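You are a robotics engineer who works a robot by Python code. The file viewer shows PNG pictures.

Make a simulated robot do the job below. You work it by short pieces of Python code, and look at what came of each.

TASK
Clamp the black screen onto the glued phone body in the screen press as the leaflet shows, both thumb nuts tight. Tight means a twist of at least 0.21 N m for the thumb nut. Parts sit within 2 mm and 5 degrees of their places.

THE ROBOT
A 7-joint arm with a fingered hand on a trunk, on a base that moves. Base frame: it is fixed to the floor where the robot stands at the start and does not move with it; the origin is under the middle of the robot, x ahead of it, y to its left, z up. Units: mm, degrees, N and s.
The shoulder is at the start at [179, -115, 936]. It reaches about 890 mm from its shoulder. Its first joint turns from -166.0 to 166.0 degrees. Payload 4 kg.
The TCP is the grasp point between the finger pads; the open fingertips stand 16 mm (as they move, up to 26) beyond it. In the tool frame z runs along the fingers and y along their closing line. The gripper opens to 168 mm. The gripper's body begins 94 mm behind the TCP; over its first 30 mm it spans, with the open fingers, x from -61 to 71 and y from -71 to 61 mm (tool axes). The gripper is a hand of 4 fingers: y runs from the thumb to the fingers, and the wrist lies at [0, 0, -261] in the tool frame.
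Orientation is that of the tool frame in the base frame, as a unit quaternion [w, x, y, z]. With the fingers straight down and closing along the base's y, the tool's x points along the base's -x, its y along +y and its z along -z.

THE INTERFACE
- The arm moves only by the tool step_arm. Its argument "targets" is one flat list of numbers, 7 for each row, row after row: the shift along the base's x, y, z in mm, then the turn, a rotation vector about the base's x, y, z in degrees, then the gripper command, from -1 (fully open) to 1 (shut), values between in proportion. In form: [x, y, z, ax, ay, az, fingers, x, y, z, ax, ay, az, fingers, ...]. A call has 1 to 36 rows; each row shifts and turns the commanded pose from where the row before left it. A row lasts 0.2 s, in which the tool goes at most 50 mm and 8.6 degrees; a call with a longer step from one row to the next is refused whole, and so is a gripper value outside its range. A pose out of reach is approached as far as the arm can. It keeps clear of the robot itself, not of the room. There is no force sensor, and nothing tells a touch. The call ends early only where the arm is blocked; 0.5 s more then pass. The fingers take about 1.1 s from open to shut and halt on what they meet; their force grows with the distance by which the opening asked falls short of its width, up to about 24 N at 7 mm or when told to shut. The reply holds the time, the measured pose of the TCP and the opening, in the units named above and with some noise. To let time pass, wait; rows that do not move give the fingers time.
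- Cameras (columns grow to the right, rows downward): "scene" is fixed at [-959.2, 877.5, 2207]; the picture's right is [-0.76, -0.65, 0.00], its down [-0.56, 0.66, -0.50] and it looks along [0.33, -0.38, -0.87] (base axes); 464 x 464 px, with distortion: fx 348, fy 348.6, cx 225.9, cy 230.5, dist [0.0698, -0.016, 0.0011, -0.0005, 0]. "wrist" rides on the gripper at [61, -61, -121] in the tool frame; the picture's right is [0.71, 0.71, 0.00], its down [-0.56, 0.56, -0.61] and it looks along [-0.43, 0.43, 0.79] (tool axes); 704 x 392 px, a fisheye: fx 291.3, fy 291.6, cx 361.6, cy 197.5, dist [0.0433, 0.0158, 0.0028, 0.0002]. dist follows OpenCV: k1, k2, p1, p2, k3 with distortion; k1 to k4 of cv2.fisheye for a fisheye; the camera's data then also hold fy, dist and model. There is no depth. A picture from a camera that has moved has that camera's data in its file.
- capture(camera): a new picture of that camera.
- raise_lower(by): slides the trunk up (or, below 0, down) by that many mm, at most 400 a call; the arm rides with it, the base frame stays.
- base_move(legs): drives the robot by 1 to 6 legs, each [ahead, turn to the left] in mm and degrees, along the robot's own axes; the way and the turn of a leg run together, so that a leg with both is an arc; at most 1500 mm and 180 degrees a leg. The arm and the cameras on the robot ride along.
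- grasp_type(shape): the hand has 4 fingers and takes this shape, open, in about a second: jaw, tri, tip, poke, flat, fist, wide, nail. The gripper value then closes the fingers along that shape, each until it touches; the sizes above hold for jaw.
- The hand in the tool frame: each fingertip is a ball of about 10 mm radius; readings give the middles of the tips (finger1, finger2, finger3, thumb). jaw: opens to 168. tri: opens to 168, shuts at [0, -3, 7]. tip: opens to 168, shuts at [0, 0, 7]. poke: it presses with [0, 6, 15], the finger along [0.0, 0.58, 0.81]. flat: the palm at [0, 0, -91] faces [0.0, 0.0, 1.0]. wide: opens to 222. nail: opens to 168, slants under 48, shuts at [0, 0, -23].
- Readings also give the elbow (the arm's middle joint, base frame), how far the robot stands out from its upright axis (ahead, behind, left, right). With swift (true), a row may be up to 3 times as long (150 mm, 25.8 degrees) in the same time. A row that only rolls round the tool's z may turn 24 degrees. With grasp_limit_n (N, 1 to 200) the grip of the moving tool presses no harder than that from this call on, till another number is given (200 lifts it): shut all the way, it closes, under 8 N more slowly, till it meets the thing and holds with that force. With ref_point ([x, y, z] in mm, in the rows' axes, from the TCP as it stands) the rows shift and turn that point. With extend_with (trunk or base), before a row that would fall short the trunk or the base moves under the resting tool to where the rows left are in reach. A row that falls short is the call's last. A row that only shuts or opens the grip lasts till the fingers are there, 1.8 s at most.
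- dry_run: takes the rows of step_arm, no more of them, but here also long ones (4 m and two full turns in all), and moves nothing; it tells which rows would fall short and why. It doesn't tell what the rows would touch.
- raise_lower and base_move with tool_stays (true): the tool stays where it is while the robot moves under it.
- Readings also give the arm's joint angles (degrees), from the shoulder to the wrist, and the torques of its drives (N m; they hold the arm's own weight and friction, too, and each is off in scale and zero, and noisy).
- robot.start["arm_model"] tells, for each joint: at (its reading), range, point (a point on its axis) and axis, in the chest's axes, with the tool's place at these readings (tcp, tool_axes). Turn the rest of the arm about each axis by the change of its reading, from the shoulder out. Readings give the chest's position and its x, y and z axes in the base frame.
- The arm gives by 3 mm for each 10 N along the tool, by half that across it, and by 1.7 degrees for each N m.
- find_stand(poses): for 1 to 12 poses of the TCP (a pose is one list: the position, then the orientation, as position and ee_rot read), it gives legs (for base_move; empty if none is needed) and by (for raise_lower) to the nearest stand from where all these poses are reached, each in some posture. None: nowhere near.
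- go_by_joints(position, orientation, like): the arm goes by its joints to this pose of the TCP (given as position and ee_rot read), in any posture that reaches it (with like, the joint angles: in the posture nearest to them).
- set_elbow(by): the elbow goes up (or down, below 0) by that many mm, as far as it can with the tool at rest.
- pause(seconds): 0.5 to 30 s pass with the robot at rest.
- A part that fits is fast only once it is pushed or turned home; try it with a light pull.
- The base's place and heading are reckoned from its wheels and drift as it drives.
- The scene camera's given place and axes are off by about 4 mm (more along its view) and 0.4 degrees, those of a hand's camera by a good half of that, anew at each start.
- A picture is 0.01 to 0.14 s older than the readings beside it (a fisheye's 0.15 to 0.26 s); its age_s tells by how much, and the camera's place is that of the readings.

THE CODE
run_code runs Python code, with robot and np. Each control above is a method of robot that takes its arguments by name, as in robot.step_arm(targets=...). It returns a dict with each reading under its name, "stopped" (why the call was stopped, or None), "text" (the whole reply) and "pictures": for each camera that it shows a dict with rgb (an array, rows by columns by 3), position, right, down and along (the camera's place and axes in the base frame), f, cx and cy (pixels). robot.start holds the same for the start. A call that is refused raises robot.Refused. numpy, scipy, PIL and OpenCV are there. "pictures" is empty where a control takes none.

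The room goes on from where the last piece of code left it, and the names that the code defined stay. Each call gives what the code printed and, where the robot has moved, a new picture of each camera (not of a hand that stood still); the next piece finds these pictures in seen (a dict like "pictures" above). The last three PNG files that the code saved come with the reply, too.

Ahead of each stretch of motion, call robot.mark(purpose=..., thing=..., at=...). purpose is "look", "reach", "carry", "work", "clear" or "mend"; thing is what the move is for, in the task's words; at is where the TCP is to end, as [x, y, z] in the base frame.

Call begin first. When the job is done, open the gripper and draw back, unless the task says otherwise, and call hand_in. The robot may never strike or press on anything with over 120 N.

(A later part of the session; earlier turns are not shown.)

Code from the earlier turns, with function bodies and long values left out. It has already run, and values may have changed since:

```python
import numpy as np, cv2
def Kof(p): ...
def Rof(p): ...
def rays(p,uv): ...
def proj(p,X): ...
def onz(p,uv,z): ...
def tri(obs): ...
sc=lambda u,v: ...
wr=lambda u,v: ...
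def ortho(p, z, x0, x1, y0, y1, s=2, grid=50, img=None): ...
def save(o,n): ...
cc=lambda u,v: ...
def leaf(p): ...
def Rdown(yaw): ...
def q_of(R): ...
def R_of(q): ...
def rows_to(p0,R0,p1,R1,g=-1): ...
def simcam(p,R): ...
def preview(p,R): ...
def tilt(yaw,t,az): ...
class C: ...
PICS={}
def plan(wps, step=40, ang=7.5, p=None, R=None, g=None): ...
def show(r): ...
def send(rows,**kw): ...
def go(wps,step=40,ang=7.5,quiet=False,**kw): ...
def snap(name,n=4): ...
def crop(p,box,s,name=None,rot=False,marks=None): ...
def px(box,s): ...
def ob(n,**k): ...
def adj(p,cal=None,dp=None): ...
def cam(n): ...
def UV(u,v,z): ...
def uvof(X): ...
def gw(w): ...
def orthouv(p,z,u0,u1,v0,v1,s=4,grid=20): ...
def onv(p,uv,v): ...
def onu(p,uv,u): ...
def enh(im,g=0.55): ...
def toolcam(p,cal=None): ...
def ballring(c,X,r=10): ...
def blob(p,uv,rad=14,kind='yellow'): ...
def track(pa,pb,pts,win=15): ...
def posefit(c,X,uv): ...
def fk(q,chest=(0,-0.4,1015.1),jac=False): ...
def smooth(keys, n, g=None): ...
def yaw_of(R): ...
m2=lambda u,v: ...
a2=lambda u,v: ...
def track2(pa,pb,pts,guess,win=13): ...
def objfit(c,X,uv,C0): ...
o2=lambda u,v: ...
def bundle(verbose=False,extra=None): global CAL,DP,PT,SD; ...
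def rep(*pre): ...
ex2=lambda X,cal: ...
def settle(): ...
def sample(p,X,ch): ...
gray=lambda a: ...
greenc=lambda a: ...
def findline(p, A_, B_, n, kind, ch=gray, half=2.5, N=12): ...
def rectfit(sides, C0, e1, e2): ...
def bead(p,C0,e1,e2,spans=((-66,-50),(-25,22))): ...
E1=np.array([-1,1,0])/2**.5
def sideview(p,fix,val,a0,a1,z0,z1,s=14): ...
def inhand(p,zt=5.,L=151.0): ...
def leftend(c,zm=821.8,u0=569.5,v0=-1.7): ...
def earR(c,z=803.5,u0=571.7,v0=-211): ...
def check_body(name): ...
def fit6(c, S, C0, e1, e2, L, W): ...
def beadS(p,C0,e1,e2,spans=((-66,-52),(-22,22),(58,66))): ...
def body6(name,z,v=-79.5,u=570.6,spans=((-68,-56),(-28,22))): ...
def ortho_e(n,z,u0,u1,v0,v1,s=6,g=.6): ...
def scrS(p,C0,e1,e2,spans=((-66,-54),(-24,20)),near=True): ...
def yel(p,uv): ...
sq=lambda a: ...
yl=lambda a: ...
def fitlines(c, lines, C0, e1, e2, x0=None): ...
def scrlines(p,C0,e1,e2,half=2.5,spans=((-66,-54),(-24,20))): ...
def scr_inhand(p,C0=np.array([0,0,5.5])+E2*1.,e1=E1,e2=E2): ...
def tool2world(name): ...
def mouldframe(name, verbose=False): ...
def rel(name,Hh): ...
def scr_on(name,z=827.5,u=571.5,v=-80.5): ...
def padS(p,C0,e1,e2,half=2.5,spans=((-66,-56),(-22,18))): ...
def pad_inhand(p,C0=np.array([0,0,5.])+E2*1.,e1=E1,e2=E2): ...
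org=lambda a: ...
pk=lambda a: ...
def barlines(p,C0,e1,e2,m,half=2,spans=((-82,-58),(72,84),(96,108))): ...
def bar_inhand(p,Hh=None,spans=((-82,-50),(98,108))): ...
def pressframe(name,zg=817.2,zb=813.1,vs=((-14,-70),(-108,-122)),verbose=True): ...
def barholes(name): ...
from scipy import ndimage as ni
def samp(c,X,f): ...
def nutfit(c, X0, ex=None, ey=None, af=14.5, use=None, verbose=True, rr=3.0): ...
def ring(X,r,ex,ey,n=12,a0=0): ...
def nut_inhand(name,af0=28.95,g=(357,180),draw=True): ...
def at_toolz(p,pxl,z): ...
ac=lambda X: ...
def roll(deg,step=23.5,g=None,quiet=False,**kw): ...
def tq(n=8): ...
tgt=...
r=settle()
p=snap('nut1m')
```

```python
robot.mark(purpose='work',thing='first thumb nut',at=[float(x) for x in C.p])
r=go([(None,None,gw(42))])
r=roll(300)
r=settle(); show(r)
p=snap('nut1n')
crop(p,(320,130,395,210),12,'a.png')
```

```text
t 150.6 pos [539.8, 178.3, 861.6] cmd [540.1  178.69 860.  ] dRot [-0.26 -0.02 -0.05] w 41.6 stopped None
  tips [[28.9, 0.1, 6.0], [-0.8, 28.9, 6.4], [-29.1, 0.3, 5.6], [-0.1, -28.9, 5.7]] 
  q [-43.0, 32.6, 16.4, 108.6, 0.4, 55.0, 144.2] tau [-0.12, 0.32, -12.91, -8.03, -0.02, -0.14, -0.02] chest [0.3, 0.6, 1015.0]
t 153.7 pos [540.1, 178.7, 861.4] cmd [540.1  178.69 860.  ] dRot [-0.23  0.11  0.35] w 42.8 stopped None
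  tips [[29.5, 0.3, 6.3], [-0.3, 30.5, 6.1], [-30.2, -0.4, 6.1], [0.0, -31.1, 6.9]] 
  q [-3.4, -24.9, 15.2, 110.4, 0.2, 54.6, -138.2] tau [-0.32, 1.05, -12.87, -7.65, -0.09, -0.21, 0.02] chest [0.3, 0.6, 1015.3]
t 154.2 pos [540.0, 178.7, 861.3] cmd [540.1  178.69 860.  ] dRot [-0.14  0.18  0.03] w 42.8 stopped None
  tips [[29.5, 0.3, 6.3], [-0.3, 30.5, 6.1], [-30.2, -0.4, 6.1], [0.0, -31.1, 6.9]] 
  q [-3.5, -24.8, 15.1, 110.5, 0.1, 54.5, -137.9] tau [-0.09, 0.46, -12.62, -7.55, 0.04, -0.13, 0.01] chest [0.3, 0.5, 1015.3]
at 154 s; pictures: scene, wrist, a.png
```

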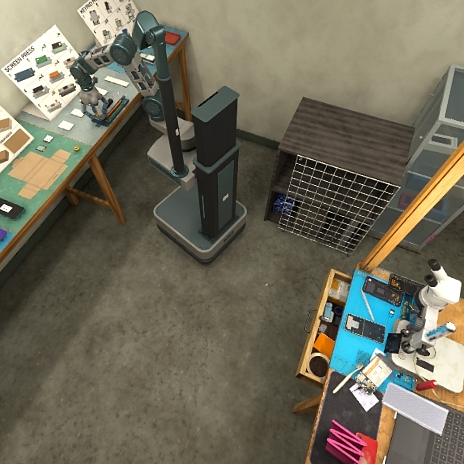

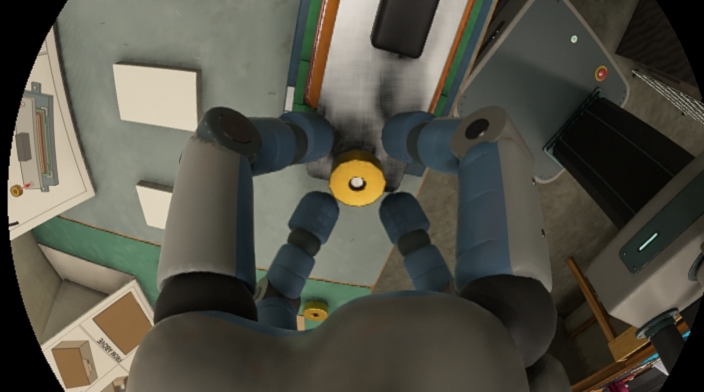

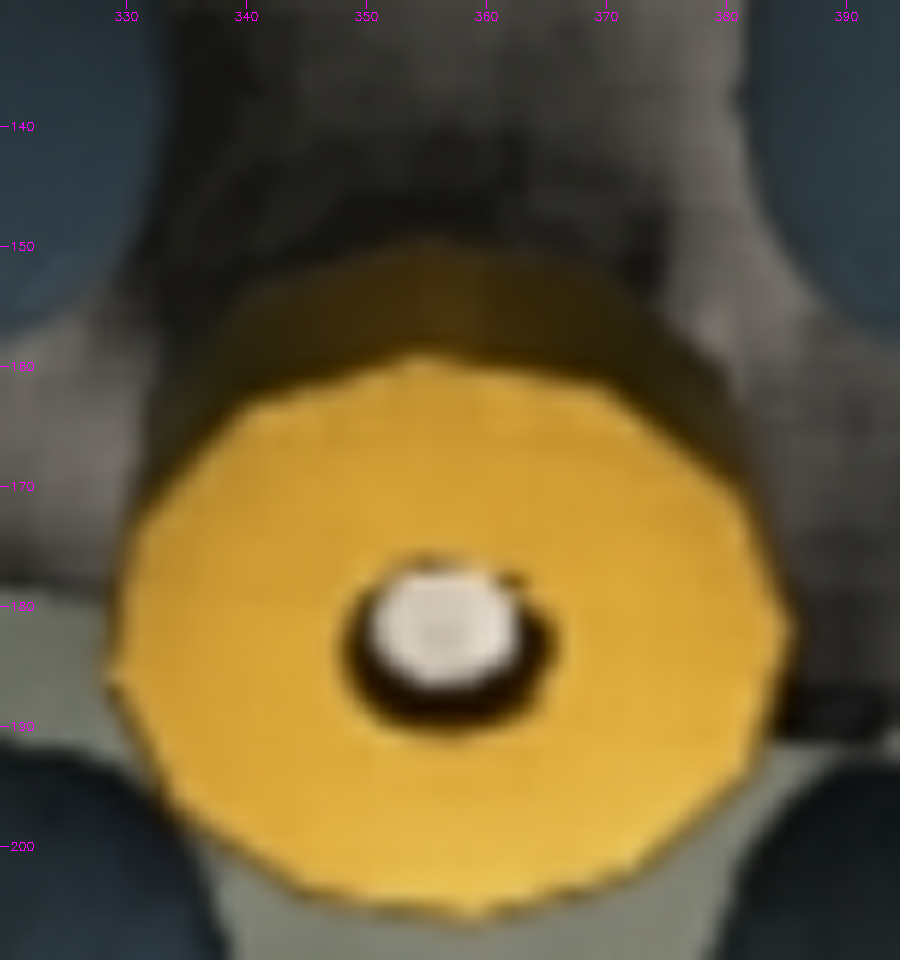

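```python
def nut_open(name,g=(356.8,183.5),af0=28.95):
    p=PICS[name]; ct=toolcam(p); ex,ey=np.array([1.,0,0]),np.array([0,1.,0]); out=[]
    for z in (1,5):
        X0=at_toolz(p,g,z)
        Xt,af,ang=nutfit(ct,X0,ex,ey,rr=1.8,verbose=False); out.append((Xt,af,ang))
    f=(af0-out[0][1])/(out[1][1]-out[0][1]); Xt=out[0][0]+f*(out[1][0]-out[0][0])
    R,t=tool2world(name)
    print(name,'nut top (along,across,z)',ac(Xt),'ang %.1f'%out[0][2],'centre px',proj(ct,Xt)[0].round(2),'world',uvof(R@Xt+t).round(1))
    return Xt,out[0][2]
nut_open('nut1b',(357,180)); nut_open('nut1n')
p=PICS['nut1n']
N=at_toolz(p,(356.8,183.5),2.5); print(ac(N))
for z in (2.5,3.5,4.5): print(ac(at_toolz(p,(356.6,181.7),z)))
# the second nut from the side
for n,box in (('nut1h',(590,115,645,170)),('nut1m',(110,185,165,235))):
    q=dict(PICS[n]); q['rgb']=enh(q['rgb'],0.7); crop(q,box,14,'a.png' if n=='nut1h' else 'b.png')
```

```text
nut1b nut top (along,across,z) (-0.0, 0.69, 3.81) ang -1.1 centre px [357.14 180.45] world [577.3 155.  813.6]
nut1n nut top (along,across,z) (3.1, 0.47, 5.28) ang -4.3 centre px [356.82 183.7 ] world [567.2  22.3 856.3]
(1.02, 0.52, 2.5)
(-0.12, 0.42, 2.5)
(0.58, 0.4, 3.5)
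(1.27, 0.38, 4.5)
at 154 s; pictures: a.png, b.png
```

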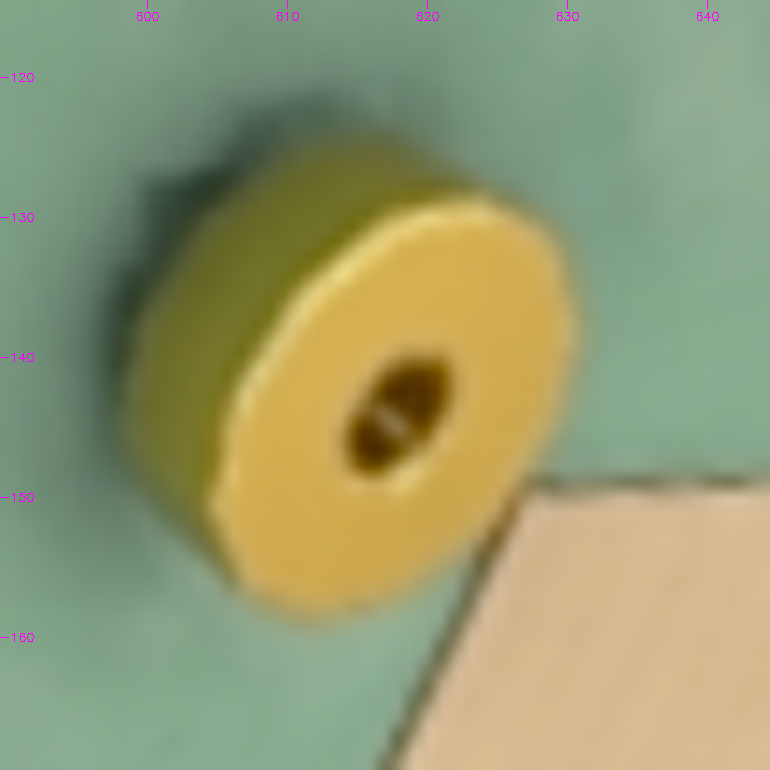

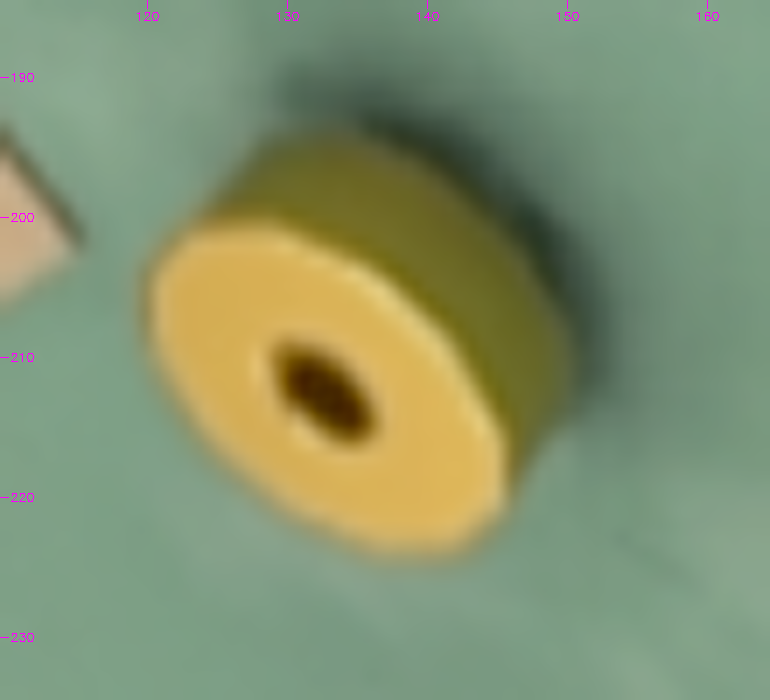

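```python
r=go([(None,None,gw(20))],grasp_limit_n=8)
r=go([(C.p+[0,0,-1.0],None,None)])
r=roll(-300)
r=settle(); show(r)
p=snap('nut1o')
crop(p,(320,130,395,210),12,'a.png')
```

```text
t 155.5 pos [539.9, 176.6, 860.5] cmd [540.1  178.69 860.  ] dRot [-0.14  0.18  0.03] w 28.2 stopped None
  tips [[20.7, 0.1, 6.4], [0.0, 21.5, 5.2], [-22.3, -0.4, 6.8], [0.0, -22.2, 6.7]] 
  q [-3.5, -24.8, 15.2, 110.5, 0.1, 54.5, -137.9] tau [0.16, 0.32, -12.89, -7.9, -0.07, -0.03, -0.01] chest [0.5, 0.6, 1015.3]
t 156.0 pos [540.0, 176.6, 860.3] cmd [540.1  178.69 859.  ] dRot [-0.16  0.02  0.03] w 27.4 stopped None
  tips [[20.7, 0.1, 6.4], [-0.4, 21.9, 5.6], [-22.3, -0.4, 6.8], [-0.2, -20.2, 6.2]] 
  q [-3.5, -24.8, 15.3, 110.5, 0.1, 54.3, -137.9] tau [0.03, 0.46, -11.69, -7.31, -0.12, -0.15, 0.02] chest [0.2, 0.4, 1015.4]
t 158.9 pos [541.0, 178.4, 860.3] cmd [540.1  178.69 859.  ] dRot [-0.09 -0.21 -0.16] w 27.4 stopped None
  tips [[20.7, 0.1, 6.4], [0.1, 20.6, 5.9], [-22.3, -0.4, 6.8], [-0.2, -20.2, 6.2]] 
  q [-43.4, 33.2, 16.8, 108.5, 0.2, 54.5, 144.3] tau [0.42, 1.3, -13.16, -6.85, 0.9, 0.3, 0.04] chest [0.5, 0.7, 1015.3]
t 159.4 pos [540.9, 178.5, 860.3] cmd [540.1  178.69 859.  ] dRot [-0.19 -0.17 -0.05] w 27.4 stopped None
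  tips [[20.7, 0.1, 6.4], [0.1, 20.6, 5.9], [-22.3, -0.4, 6.8], [-0.2, -20.2, 6.2]] 
  q [-43.5, 33.2, 16.8, 108.5, 0.3, 54.5, 144.1] tau [0.52, 1.23, -12.76, -6.79, 0.67, 0.29, -0.04] chest [0.5, 0.7, 1015.3]
at 159 s; pictures: scene, wrist, a.png
```

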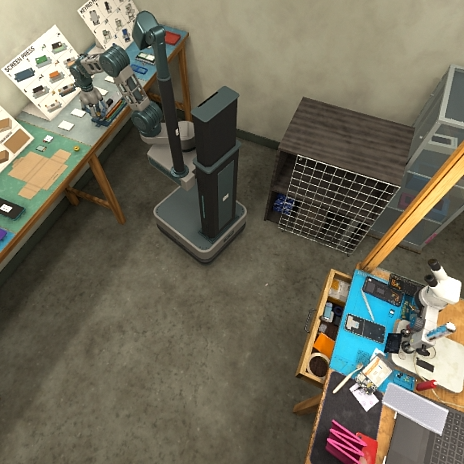

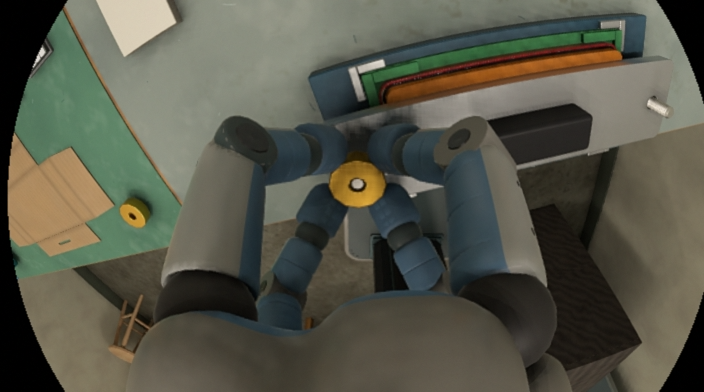

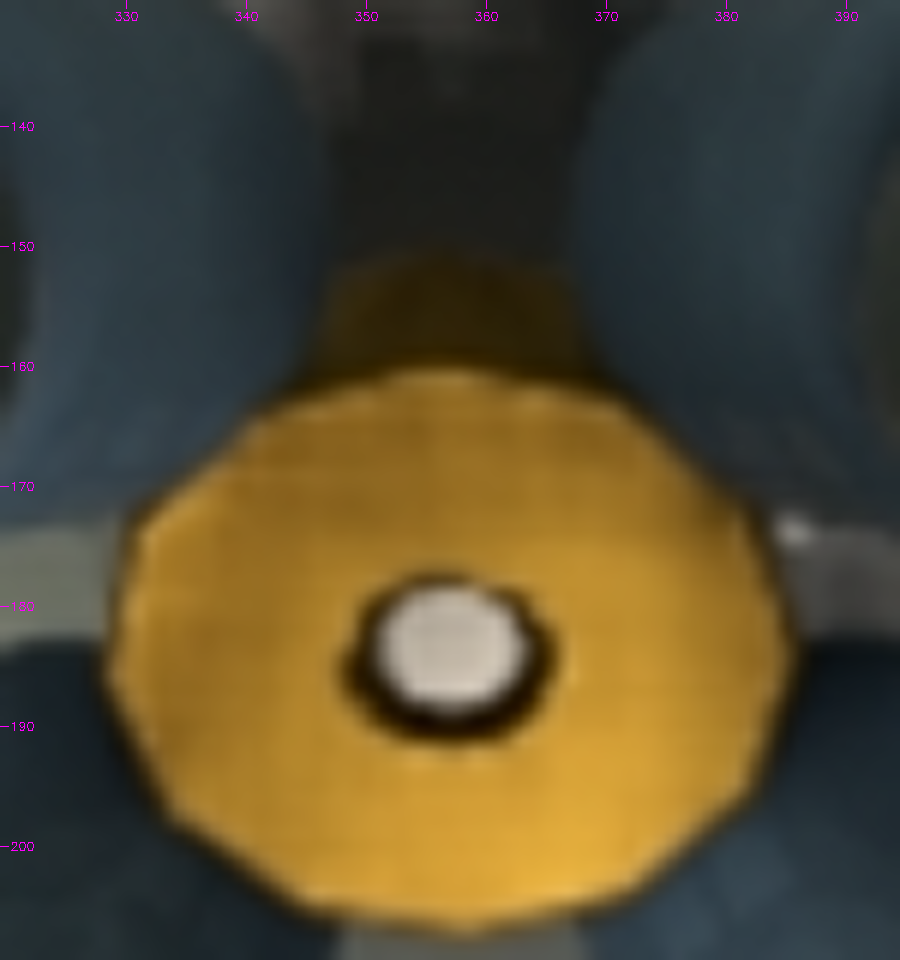

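```python
def stud_depth(name,g=None,verbose=True):
    # depth of the stud's tip under the nut's top, from the picture
    p=PICS[name]; ct=toolcam(p); ex,ey=np.array([1.,0,0]),np.array([0,1.,0])
    im=p['rgb'].astype(float); y=(im[...,0]+im[...,1])/2-im[...,2]
    m=np.zeros(y.shape,bool); m[150:220,320:395]=True
    top=m&(y>45)&(im[...,0]>110); top=ni.binary_fill_holes(top); lab,n=ni.label(top); k=np.bincount(lab[lab>0]).argmax(); yy,xx=np.nonzero(lab==k)
    g=(xx.mean(),yy.mean()) if g is None else g
    Xt,af,ang=nutfit(ct,at_toolz(p,g,2.0),ex,ey,rr=1.8,verbose=False); c0=proj(ct,Xt)[0]
    x,yq=np.round(c0).astype(int); sub=im[yq-9:yq+12,x-9:x+10]; b=sub[...,2]; w=np.clip((b-0.45*b.max())/(0.2*b.max()),0,1)
    lab,n=ni.label(w>0.3); w=w*(lab==lab[9,9]); Y,X_=np.mgrid[:w.shape[0],:w.shape[1]]; s=(x-9+(w*X_).sum()/w.sum(),yq-9+(w*Y).sum()/w.sum())
    a=at_toolz(p,s,2.0); dep=(Xt-a)@E1/0.70
    if verbose: print(name,'nut px',c0.round(2),'af %.2f ang %.1f'%(af,ang),'stud px',np.round(s,2),'tip below top %.2f'%dep)
    return dep,ang
stud_depth('nut1n'); stud_depth('nut1o')
def stroke(back=300,fwd=300,dz=-1.0,lim=8,wopen=42):
    go([(None,None,gw(wopen))],quiet=True)
    roll(back,quiet=True)
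    go([(None,None,gw(20))],grasp_limit_n=lim,quiet=True)
    if dz: go([(C.p+[0,0,dz],None,None)],quiet=True)
    return roll(-fwd)
r=stroke()
p=snap('nut1p'); 
r=stroke()
r=settle(); show(r)
p=snap('nut1q'); stud_depth('nut1q')
crop(p,(320,130,395,215),11,'a.png')
```

```text
nut1n nut px [356.82 183.71] af 28.20 ang -4.4 stud px [356.74 181.63] tip below top 1.86
nut1o nut px [356.9  184.93] af 28.65 ang -2.2 stud px [357.16 183.4 ] tip below top 1.39
t 168.0 pos [539.3, 177.0, 858.3] cmd [540.1  178.69 858.  ] dRot [ 0.    0.   -0.05] w 30.5 stopped None
  tips [[20.9, -0.2, 4.6], [0.4, 19.5, 5.0], [-22.3, -0.9, 6.4], [0.0, -22.5, 4.9]] 
  q [-43.1, 32.9, 16.7, 108.8, 0.0, 54.5, 144.2] tau [0.72, 1.78, -15.28, -10.23, 1.13, -0.44, 0.03] chest [0.0, -1.0, 1016.2]
t 177.2 pos [541.9, 179.5, 858.2] cmd [540.1  178.69 857.  ] dRot [ 0.28 -0.24 -0.31] w 26.3 stopped None
  tips [[20.4, 0.2, 6.1], [-0.3, 20.7, 6.1], [-20.8, -0.1, 6.3], [0.3, -19.7, 6.6]] 
  q [-43.6, 33.7, 16.9, 108.8, -0.4, 54.0, 144.4] tau [0.32, 1.1, -13.77, -7.54, 0.68, 0.33, 0.0] chest [0.7, 0.5, 1016.3]
t 177.8 pos [541.8, 179.4, 858.2] cmd [540.1  178.69 857.  ] dRot [ 0.34 -0.38  0.06] w 26.3 stopped None
  tips [[20.4, 0.2, 6.1], [-0.3, 20.7, 6.1], [-20.8, -0.1, 6.3], [0.3, -19.7, 6.6]] 
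  q [-43.6, 33.7, 16.8, 108.8, -0.3, 54.0, 144.1] tau [0.39, 0.77, -13.44, -7.31, 0.54, 0.47, -0.03] chest [0.7, 0.4, 1016.3]
nut1q nut px [357.7  184.39] af 28.27 ang -4.8 stud px [357.74 184.83] tip below top -0.40
at 178 s; pictures: scene, wrist, a.png
```

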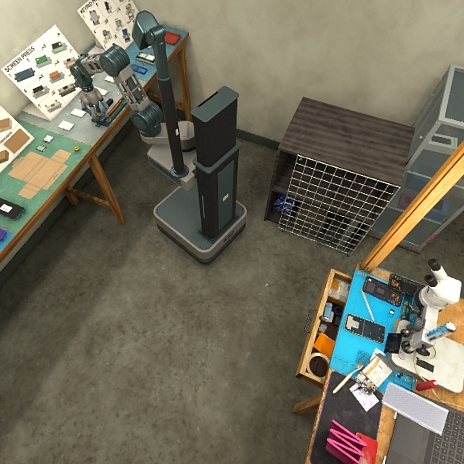

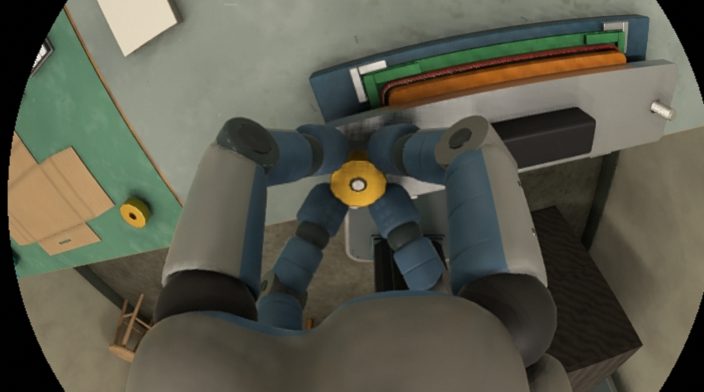

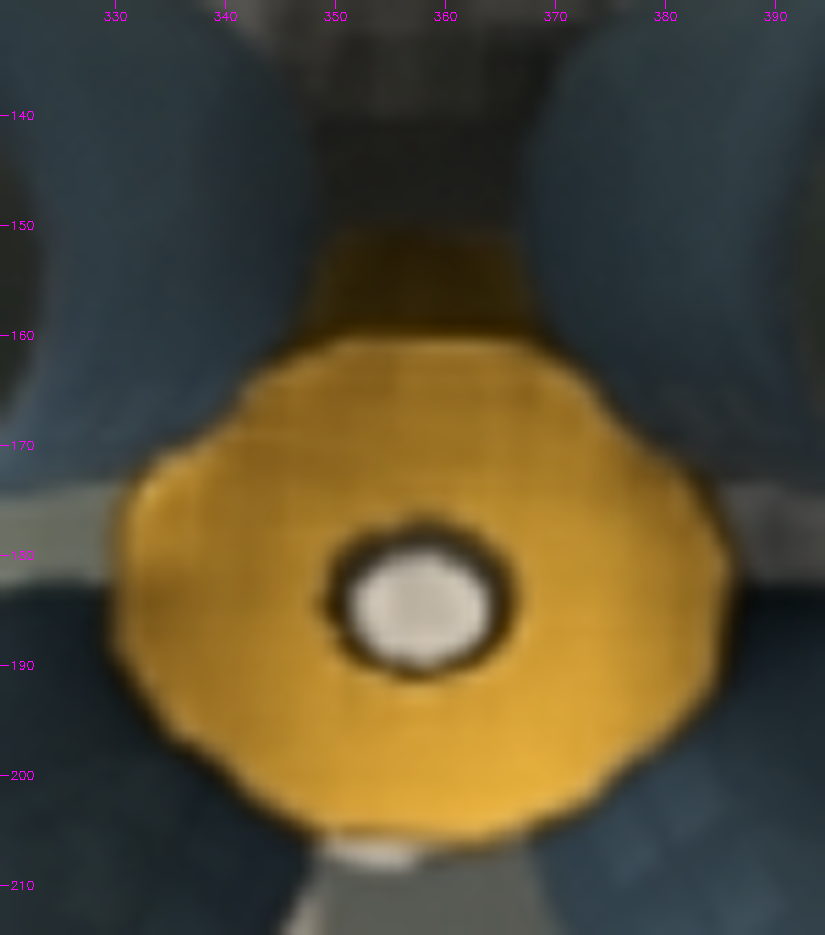

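```python
r=stroke(back=315,fwd=315)
r=settle(); show(r)
p=snap('nut1r'); stud_depth('nut1r')
crop(p,(320,130,395,215),11,'a.png')
ims=[crop(PICS[n],(590,5,700,150),4) for n in ('nut1m','nut1o','nut1q','nut1r')]
save(np.hstack(ims),'b.png')
```

```text
t 186.8 pos [540.1, 178.6, 858.3] cmd [540.1  178.69 856.  ] dRot [ 0.06 -0.15 -0.31] w 30.5 stopped None
  tips [[21.4, 0.2, 4.6], [0.3, 21.0, 4.8], [-21.7, 0.1, 5.5], [1.0, -20.7, 4.9]] 
  q [-43.5, 33.4, 16.9, 108.7, 0.1, 54.2, 144.5] tau [0.21, 0.87, -12.18, -6.22, 0.61, 0.55, 0.05] chest [-0.4, 0.7, 1015.7]
t 187.3 pos [540.1, 178.6, 858.3] cmd [540.1  178.69 856.  ] dRot [ 0.13 -0.3  -0.31] w 30.5 stopped None
  tips [[21.4, 0.2, 4.6], [0.3, 21.0, 4.8], [-21.7, 0.1, 5.5], [1.0, -20.7, 4.9]] 
  q [-43.6, 33.4, 16.8, 109.0, 0.1, 54.0, 144.3] tau [0.49, 0.81, -12.65, -6.85, 0.51, 0.49, -0.03] chest [-0.4, 0.7, 1015.7]
nut1r nut px [357.07 182.69] af 28.15 ang 2.1 stud px [357.26 184.49] tip below top -1.63
at 187 s; pictures: scene, wrist, a.png, b.png
```

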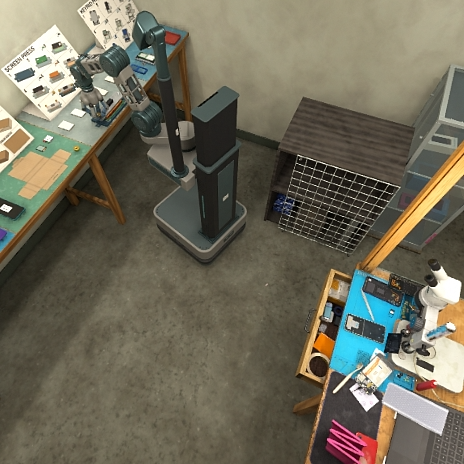

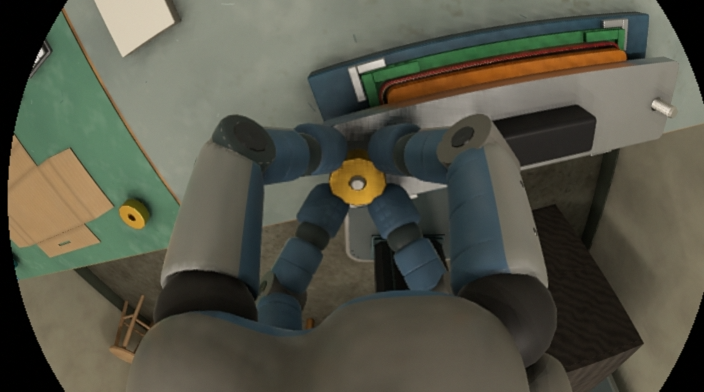

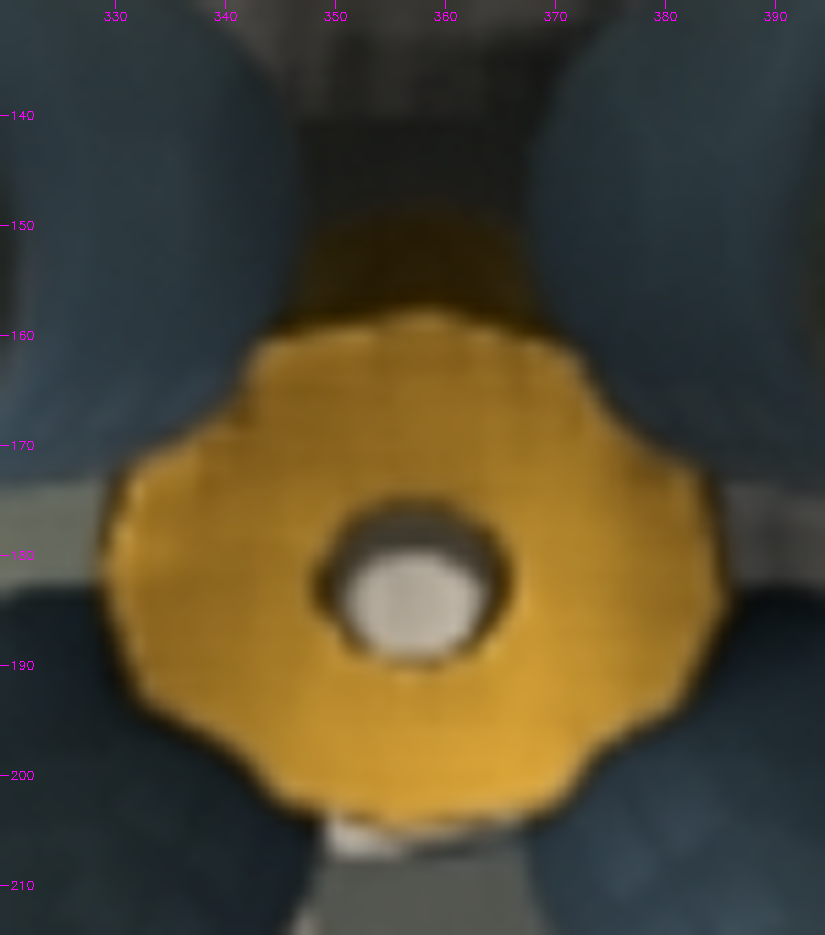

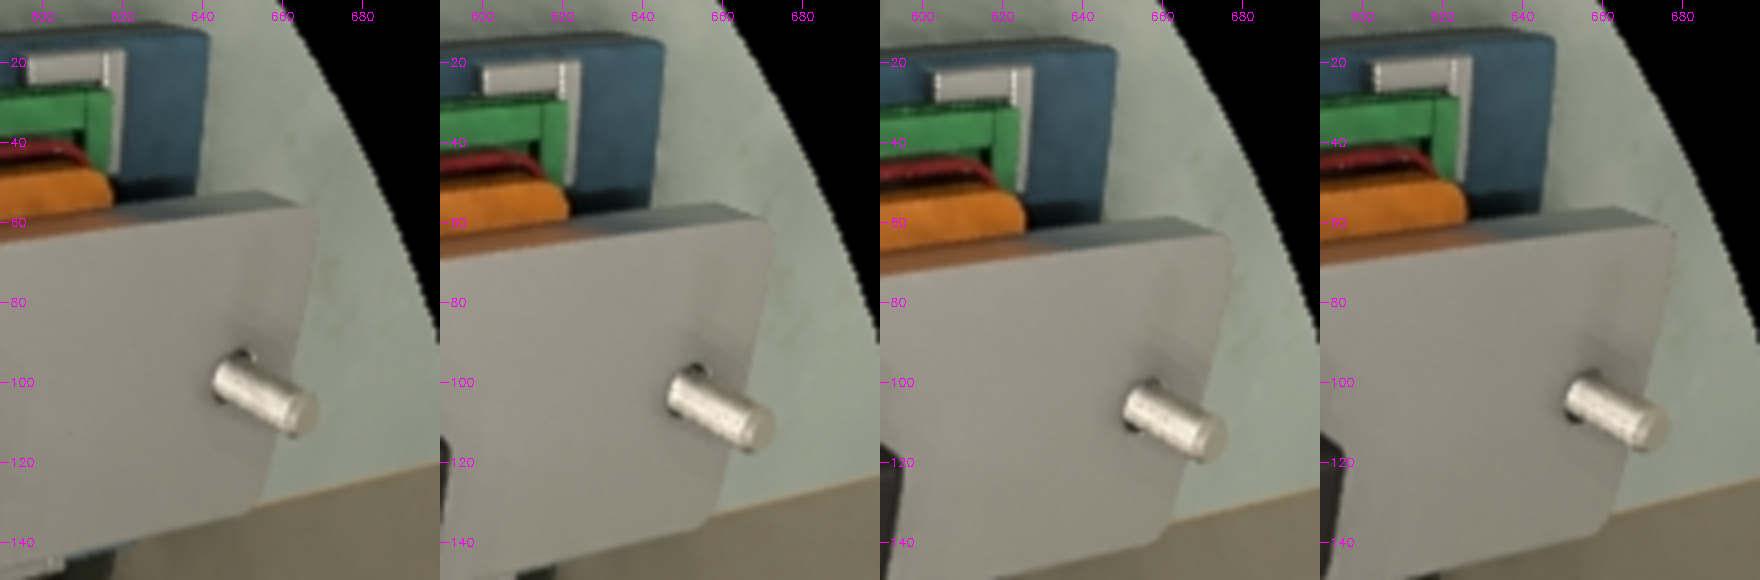

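```python
def regrip(back=300,z=None,lim=8,wopen=42):
    go([(None,None,gw(wopen))],quiet=True) if z is None else go([(np.r_[C.p[:2],z],None,gw(wopen))],quiet=True)
    if z is not None: send([[0,0,0,0,0,0,C.g]])
    roll(back,quiet=True)
    return go([(None,None,gw(20))],grasp_limit_n=lim,quiet=True)
def brief(r): 
    R=R_of(r['ee_rot']); print('t',r['time'],'pos',r['position'],'lag %.2f'%(R*C.R.inv()).as_rotvec(degrees=True)[2],'w',r['width'],'q7',r['joint angles'][6],'tau',r['joint torques'])
r=regrip(300,857.5); brief(r)
for i in range(3):
    r=roll(-100,step=20,quiet=True); brief(r)
    if r['joint torques'][6]>0.12 or r['joint torques'][6]<-0.12: break
r=settle(); brief(r)
p=snap('nut1s'); stud_depth('nut1s')
crop(p,(320,130,395,215),11,'a.png')
ims=[crop(PICS[n],(590,5,700,150),4) for n in ('nut1m','nut1o','nut1r','nut1s')]
save(np.hstack(ims),'b.png')
```

```text
t 192.7 pos [541.6, 178.5, 858.6] lag 0.19 w 30.2 q7 -138.3 tau [0.35, 0.96, -12.43, -7.87, 0.07, -0.12, 0.07]
t 194.2 pos [539.8, 178.4, 859.5] lag -0.01 w 29.6 q7 -44.5 tau [0.54, 2.06, -12.81, -9.12, 0.72, -0.29, 0.05]
t 195.7 pos [539.5, 179.8, 858.8] lag -0.05 w 29.5 q7 49.3 tau [0.36, 1.23, -12.88, -6.98, 0.65, 0.33, 0.05]
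t 197.2 pos [540.3, 178.4, 859.2] lag 0.21 w 29.4 q7 143.9 tau [0.23, 1.07, -13.93, -7.17, 0.58, 0.25, 0.07]
t 197.7 pos [540.3, 178.4, 859.2] lag 0.06 w 29.4 q7 144.1 tau [0.44, 1.05, -13.5, -7.36, 0.51, 0.37, 0.03]
nut1s nut px [356.13 180.85] af 27.47 ang 4.3 stud px [356.13 184.37] tip below top -3.17
at 198 s; pictures: scene, wrist, a.png, b.png
```

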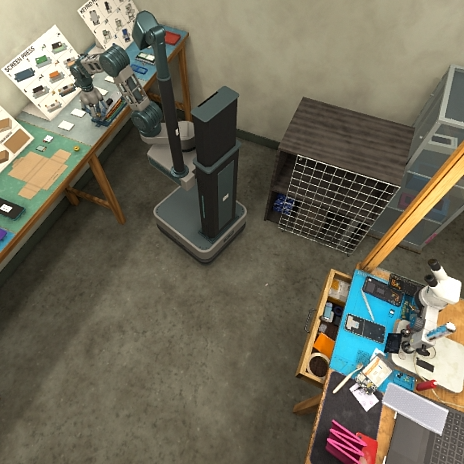

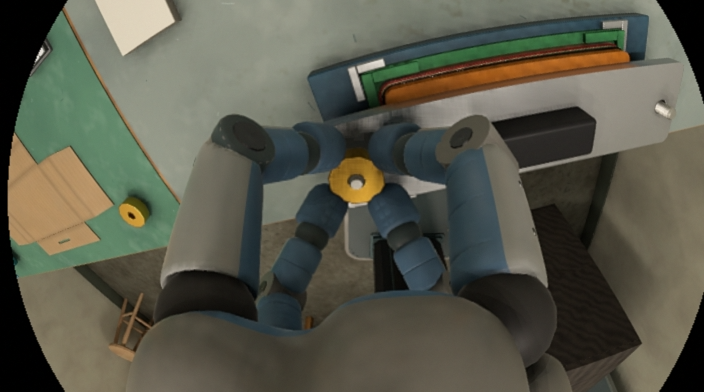

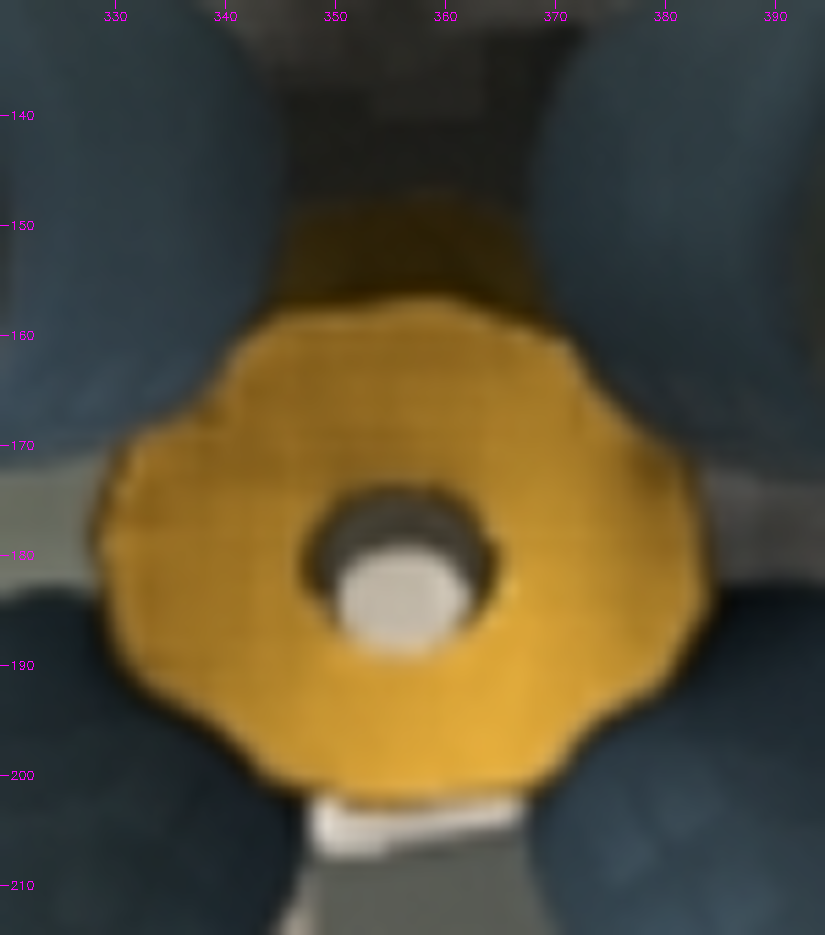

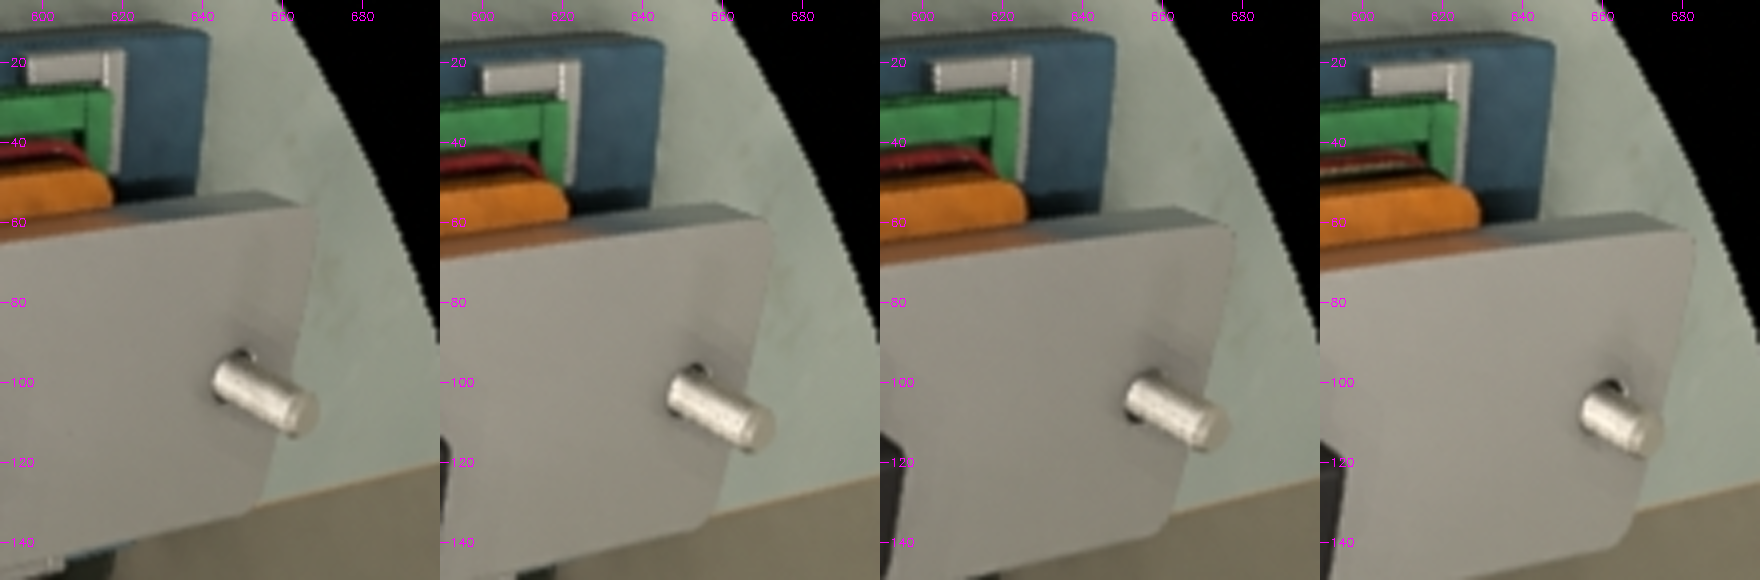

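```python
ims=[]
for n in ('nut1o','nut1r','nut1s'):
    q=dict(PICS[n]); q['rgb']=enh(q['rgb'],0.75); ims.append(crop(q,(330,5,700,135),4))
save(np.vstack(ims),'a.png')
```

```text
at 198 s; pictures: a.png
```

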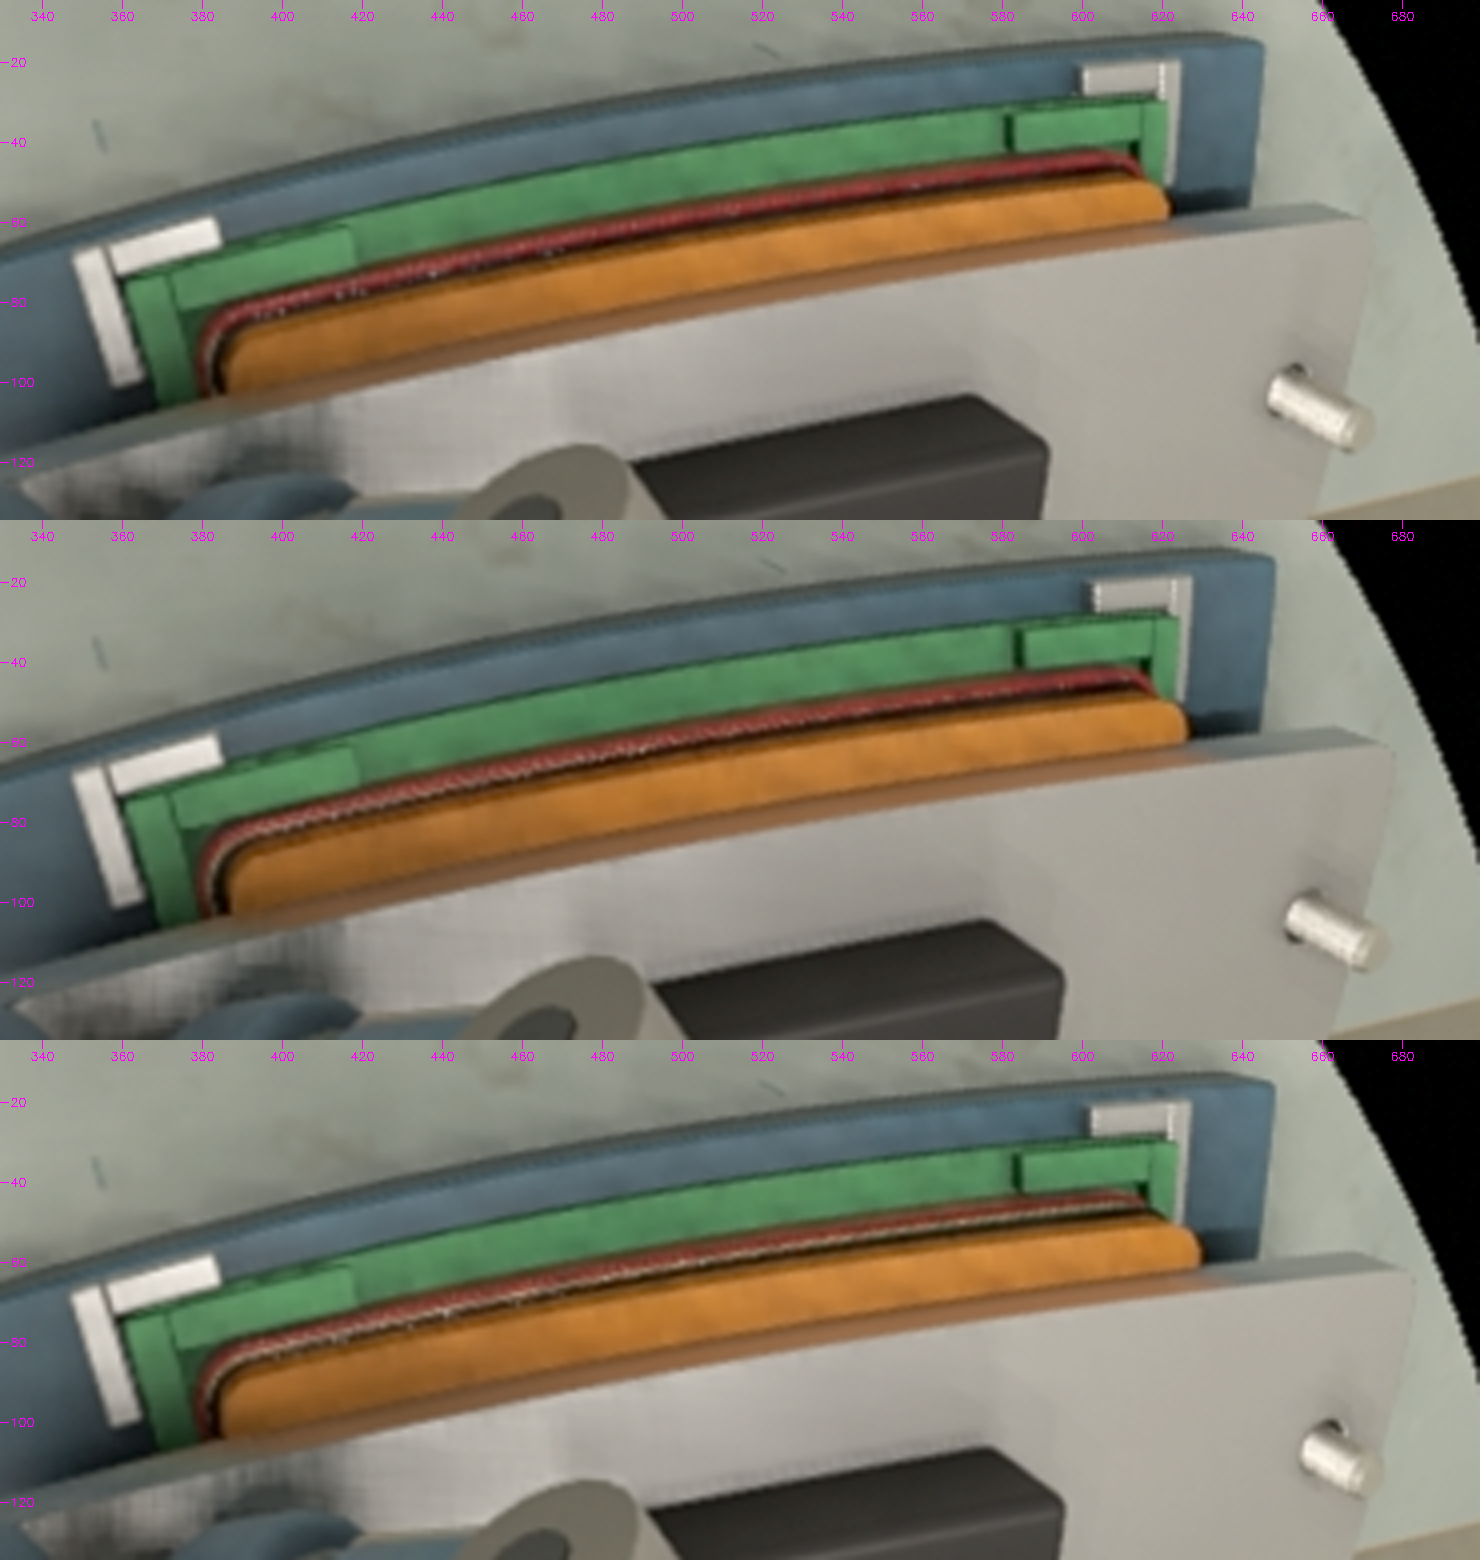

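```python
robot.mark(purpose='mend',thing='first thumb nut',at=[float(x) for x in C.p])
r=roll(196,step=22,quiet=True); brief(r)
r=settle(); p=snap('nut1t'); stud_depth('nut1t')
ims=[]
for n in ('nut1h','nut1t'):
    q=dict(PICS[n]); q['rgb']=enh(q['rgb'],0.75); ims.append(crop(q,(50,50,420,200),4))
save(np.vstack(ims),'a.png')
```

```text
t 200.3 pos [540.5, 178.8, 858.9] lag 0.57 w 29.2 q7 -41.2 tau [1.05, 1.43, -11.67, -6.77, 0.83, 0.28, -0.05]
nut1t nut px [353.55 180.63] af 28.45 ang 2.0 stud px [356.93 181.91] tip below top -1.13
at 201 s; pictures: scene, wrist, a.png
```

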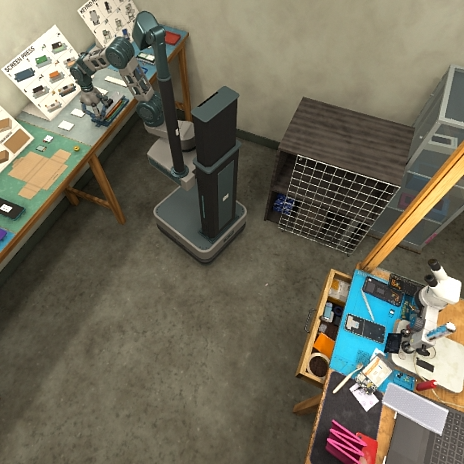

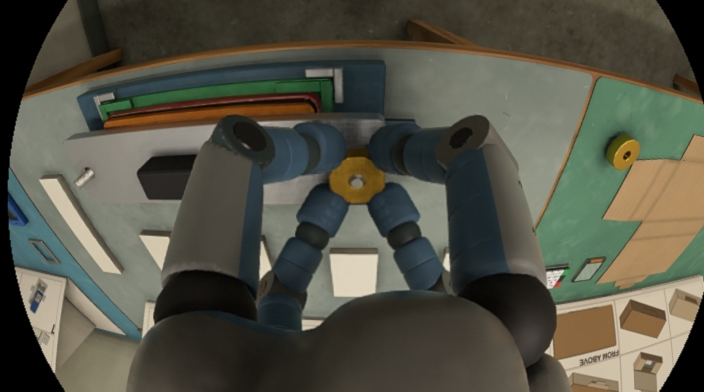

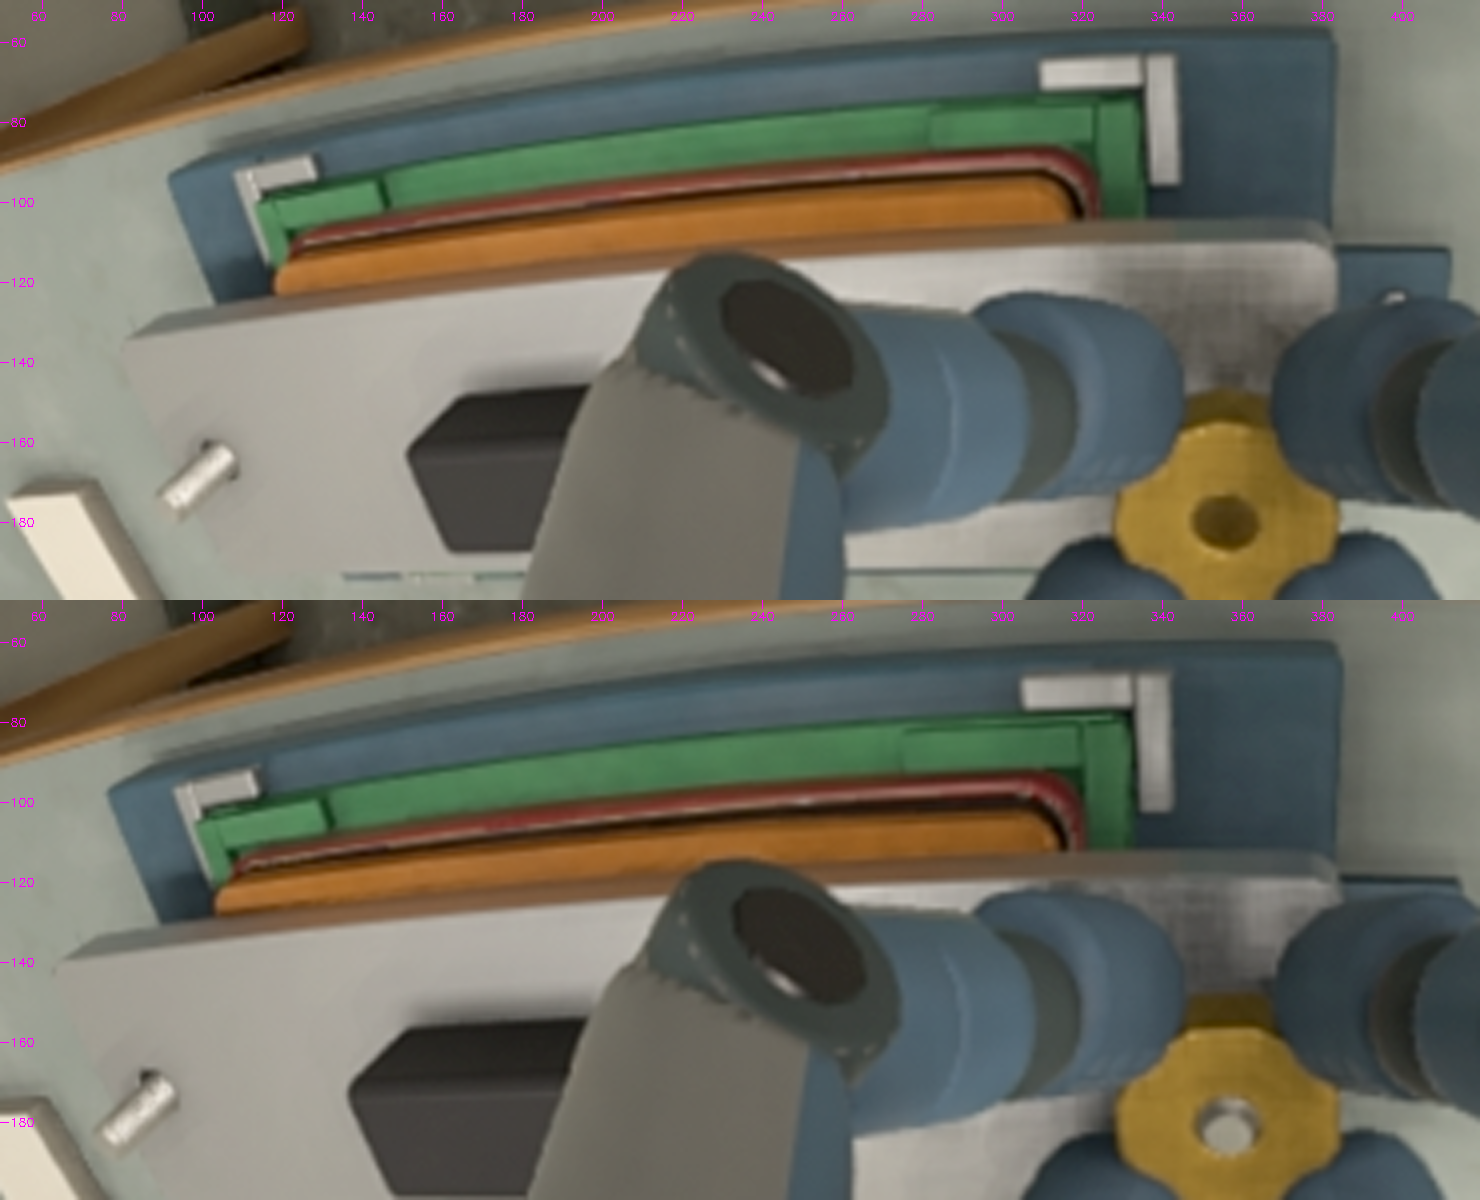

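```python
ims=[]
for n in ('nut1h','nut1t'):
    ims.append(ortho_e(n,830,512,548,-180,10,9,.7))
save(np.vstack(ims),'a.png')
ims=[]
for n in ('nut1i','nut1o','nut1q','nut1s'):
    ims.append(ortho_e(n,830,592,628,-180,10,9,.7))
save(np.vstack(ims),'b.png')
```

```text
at 201 s; pictures: a.png, b.png
```

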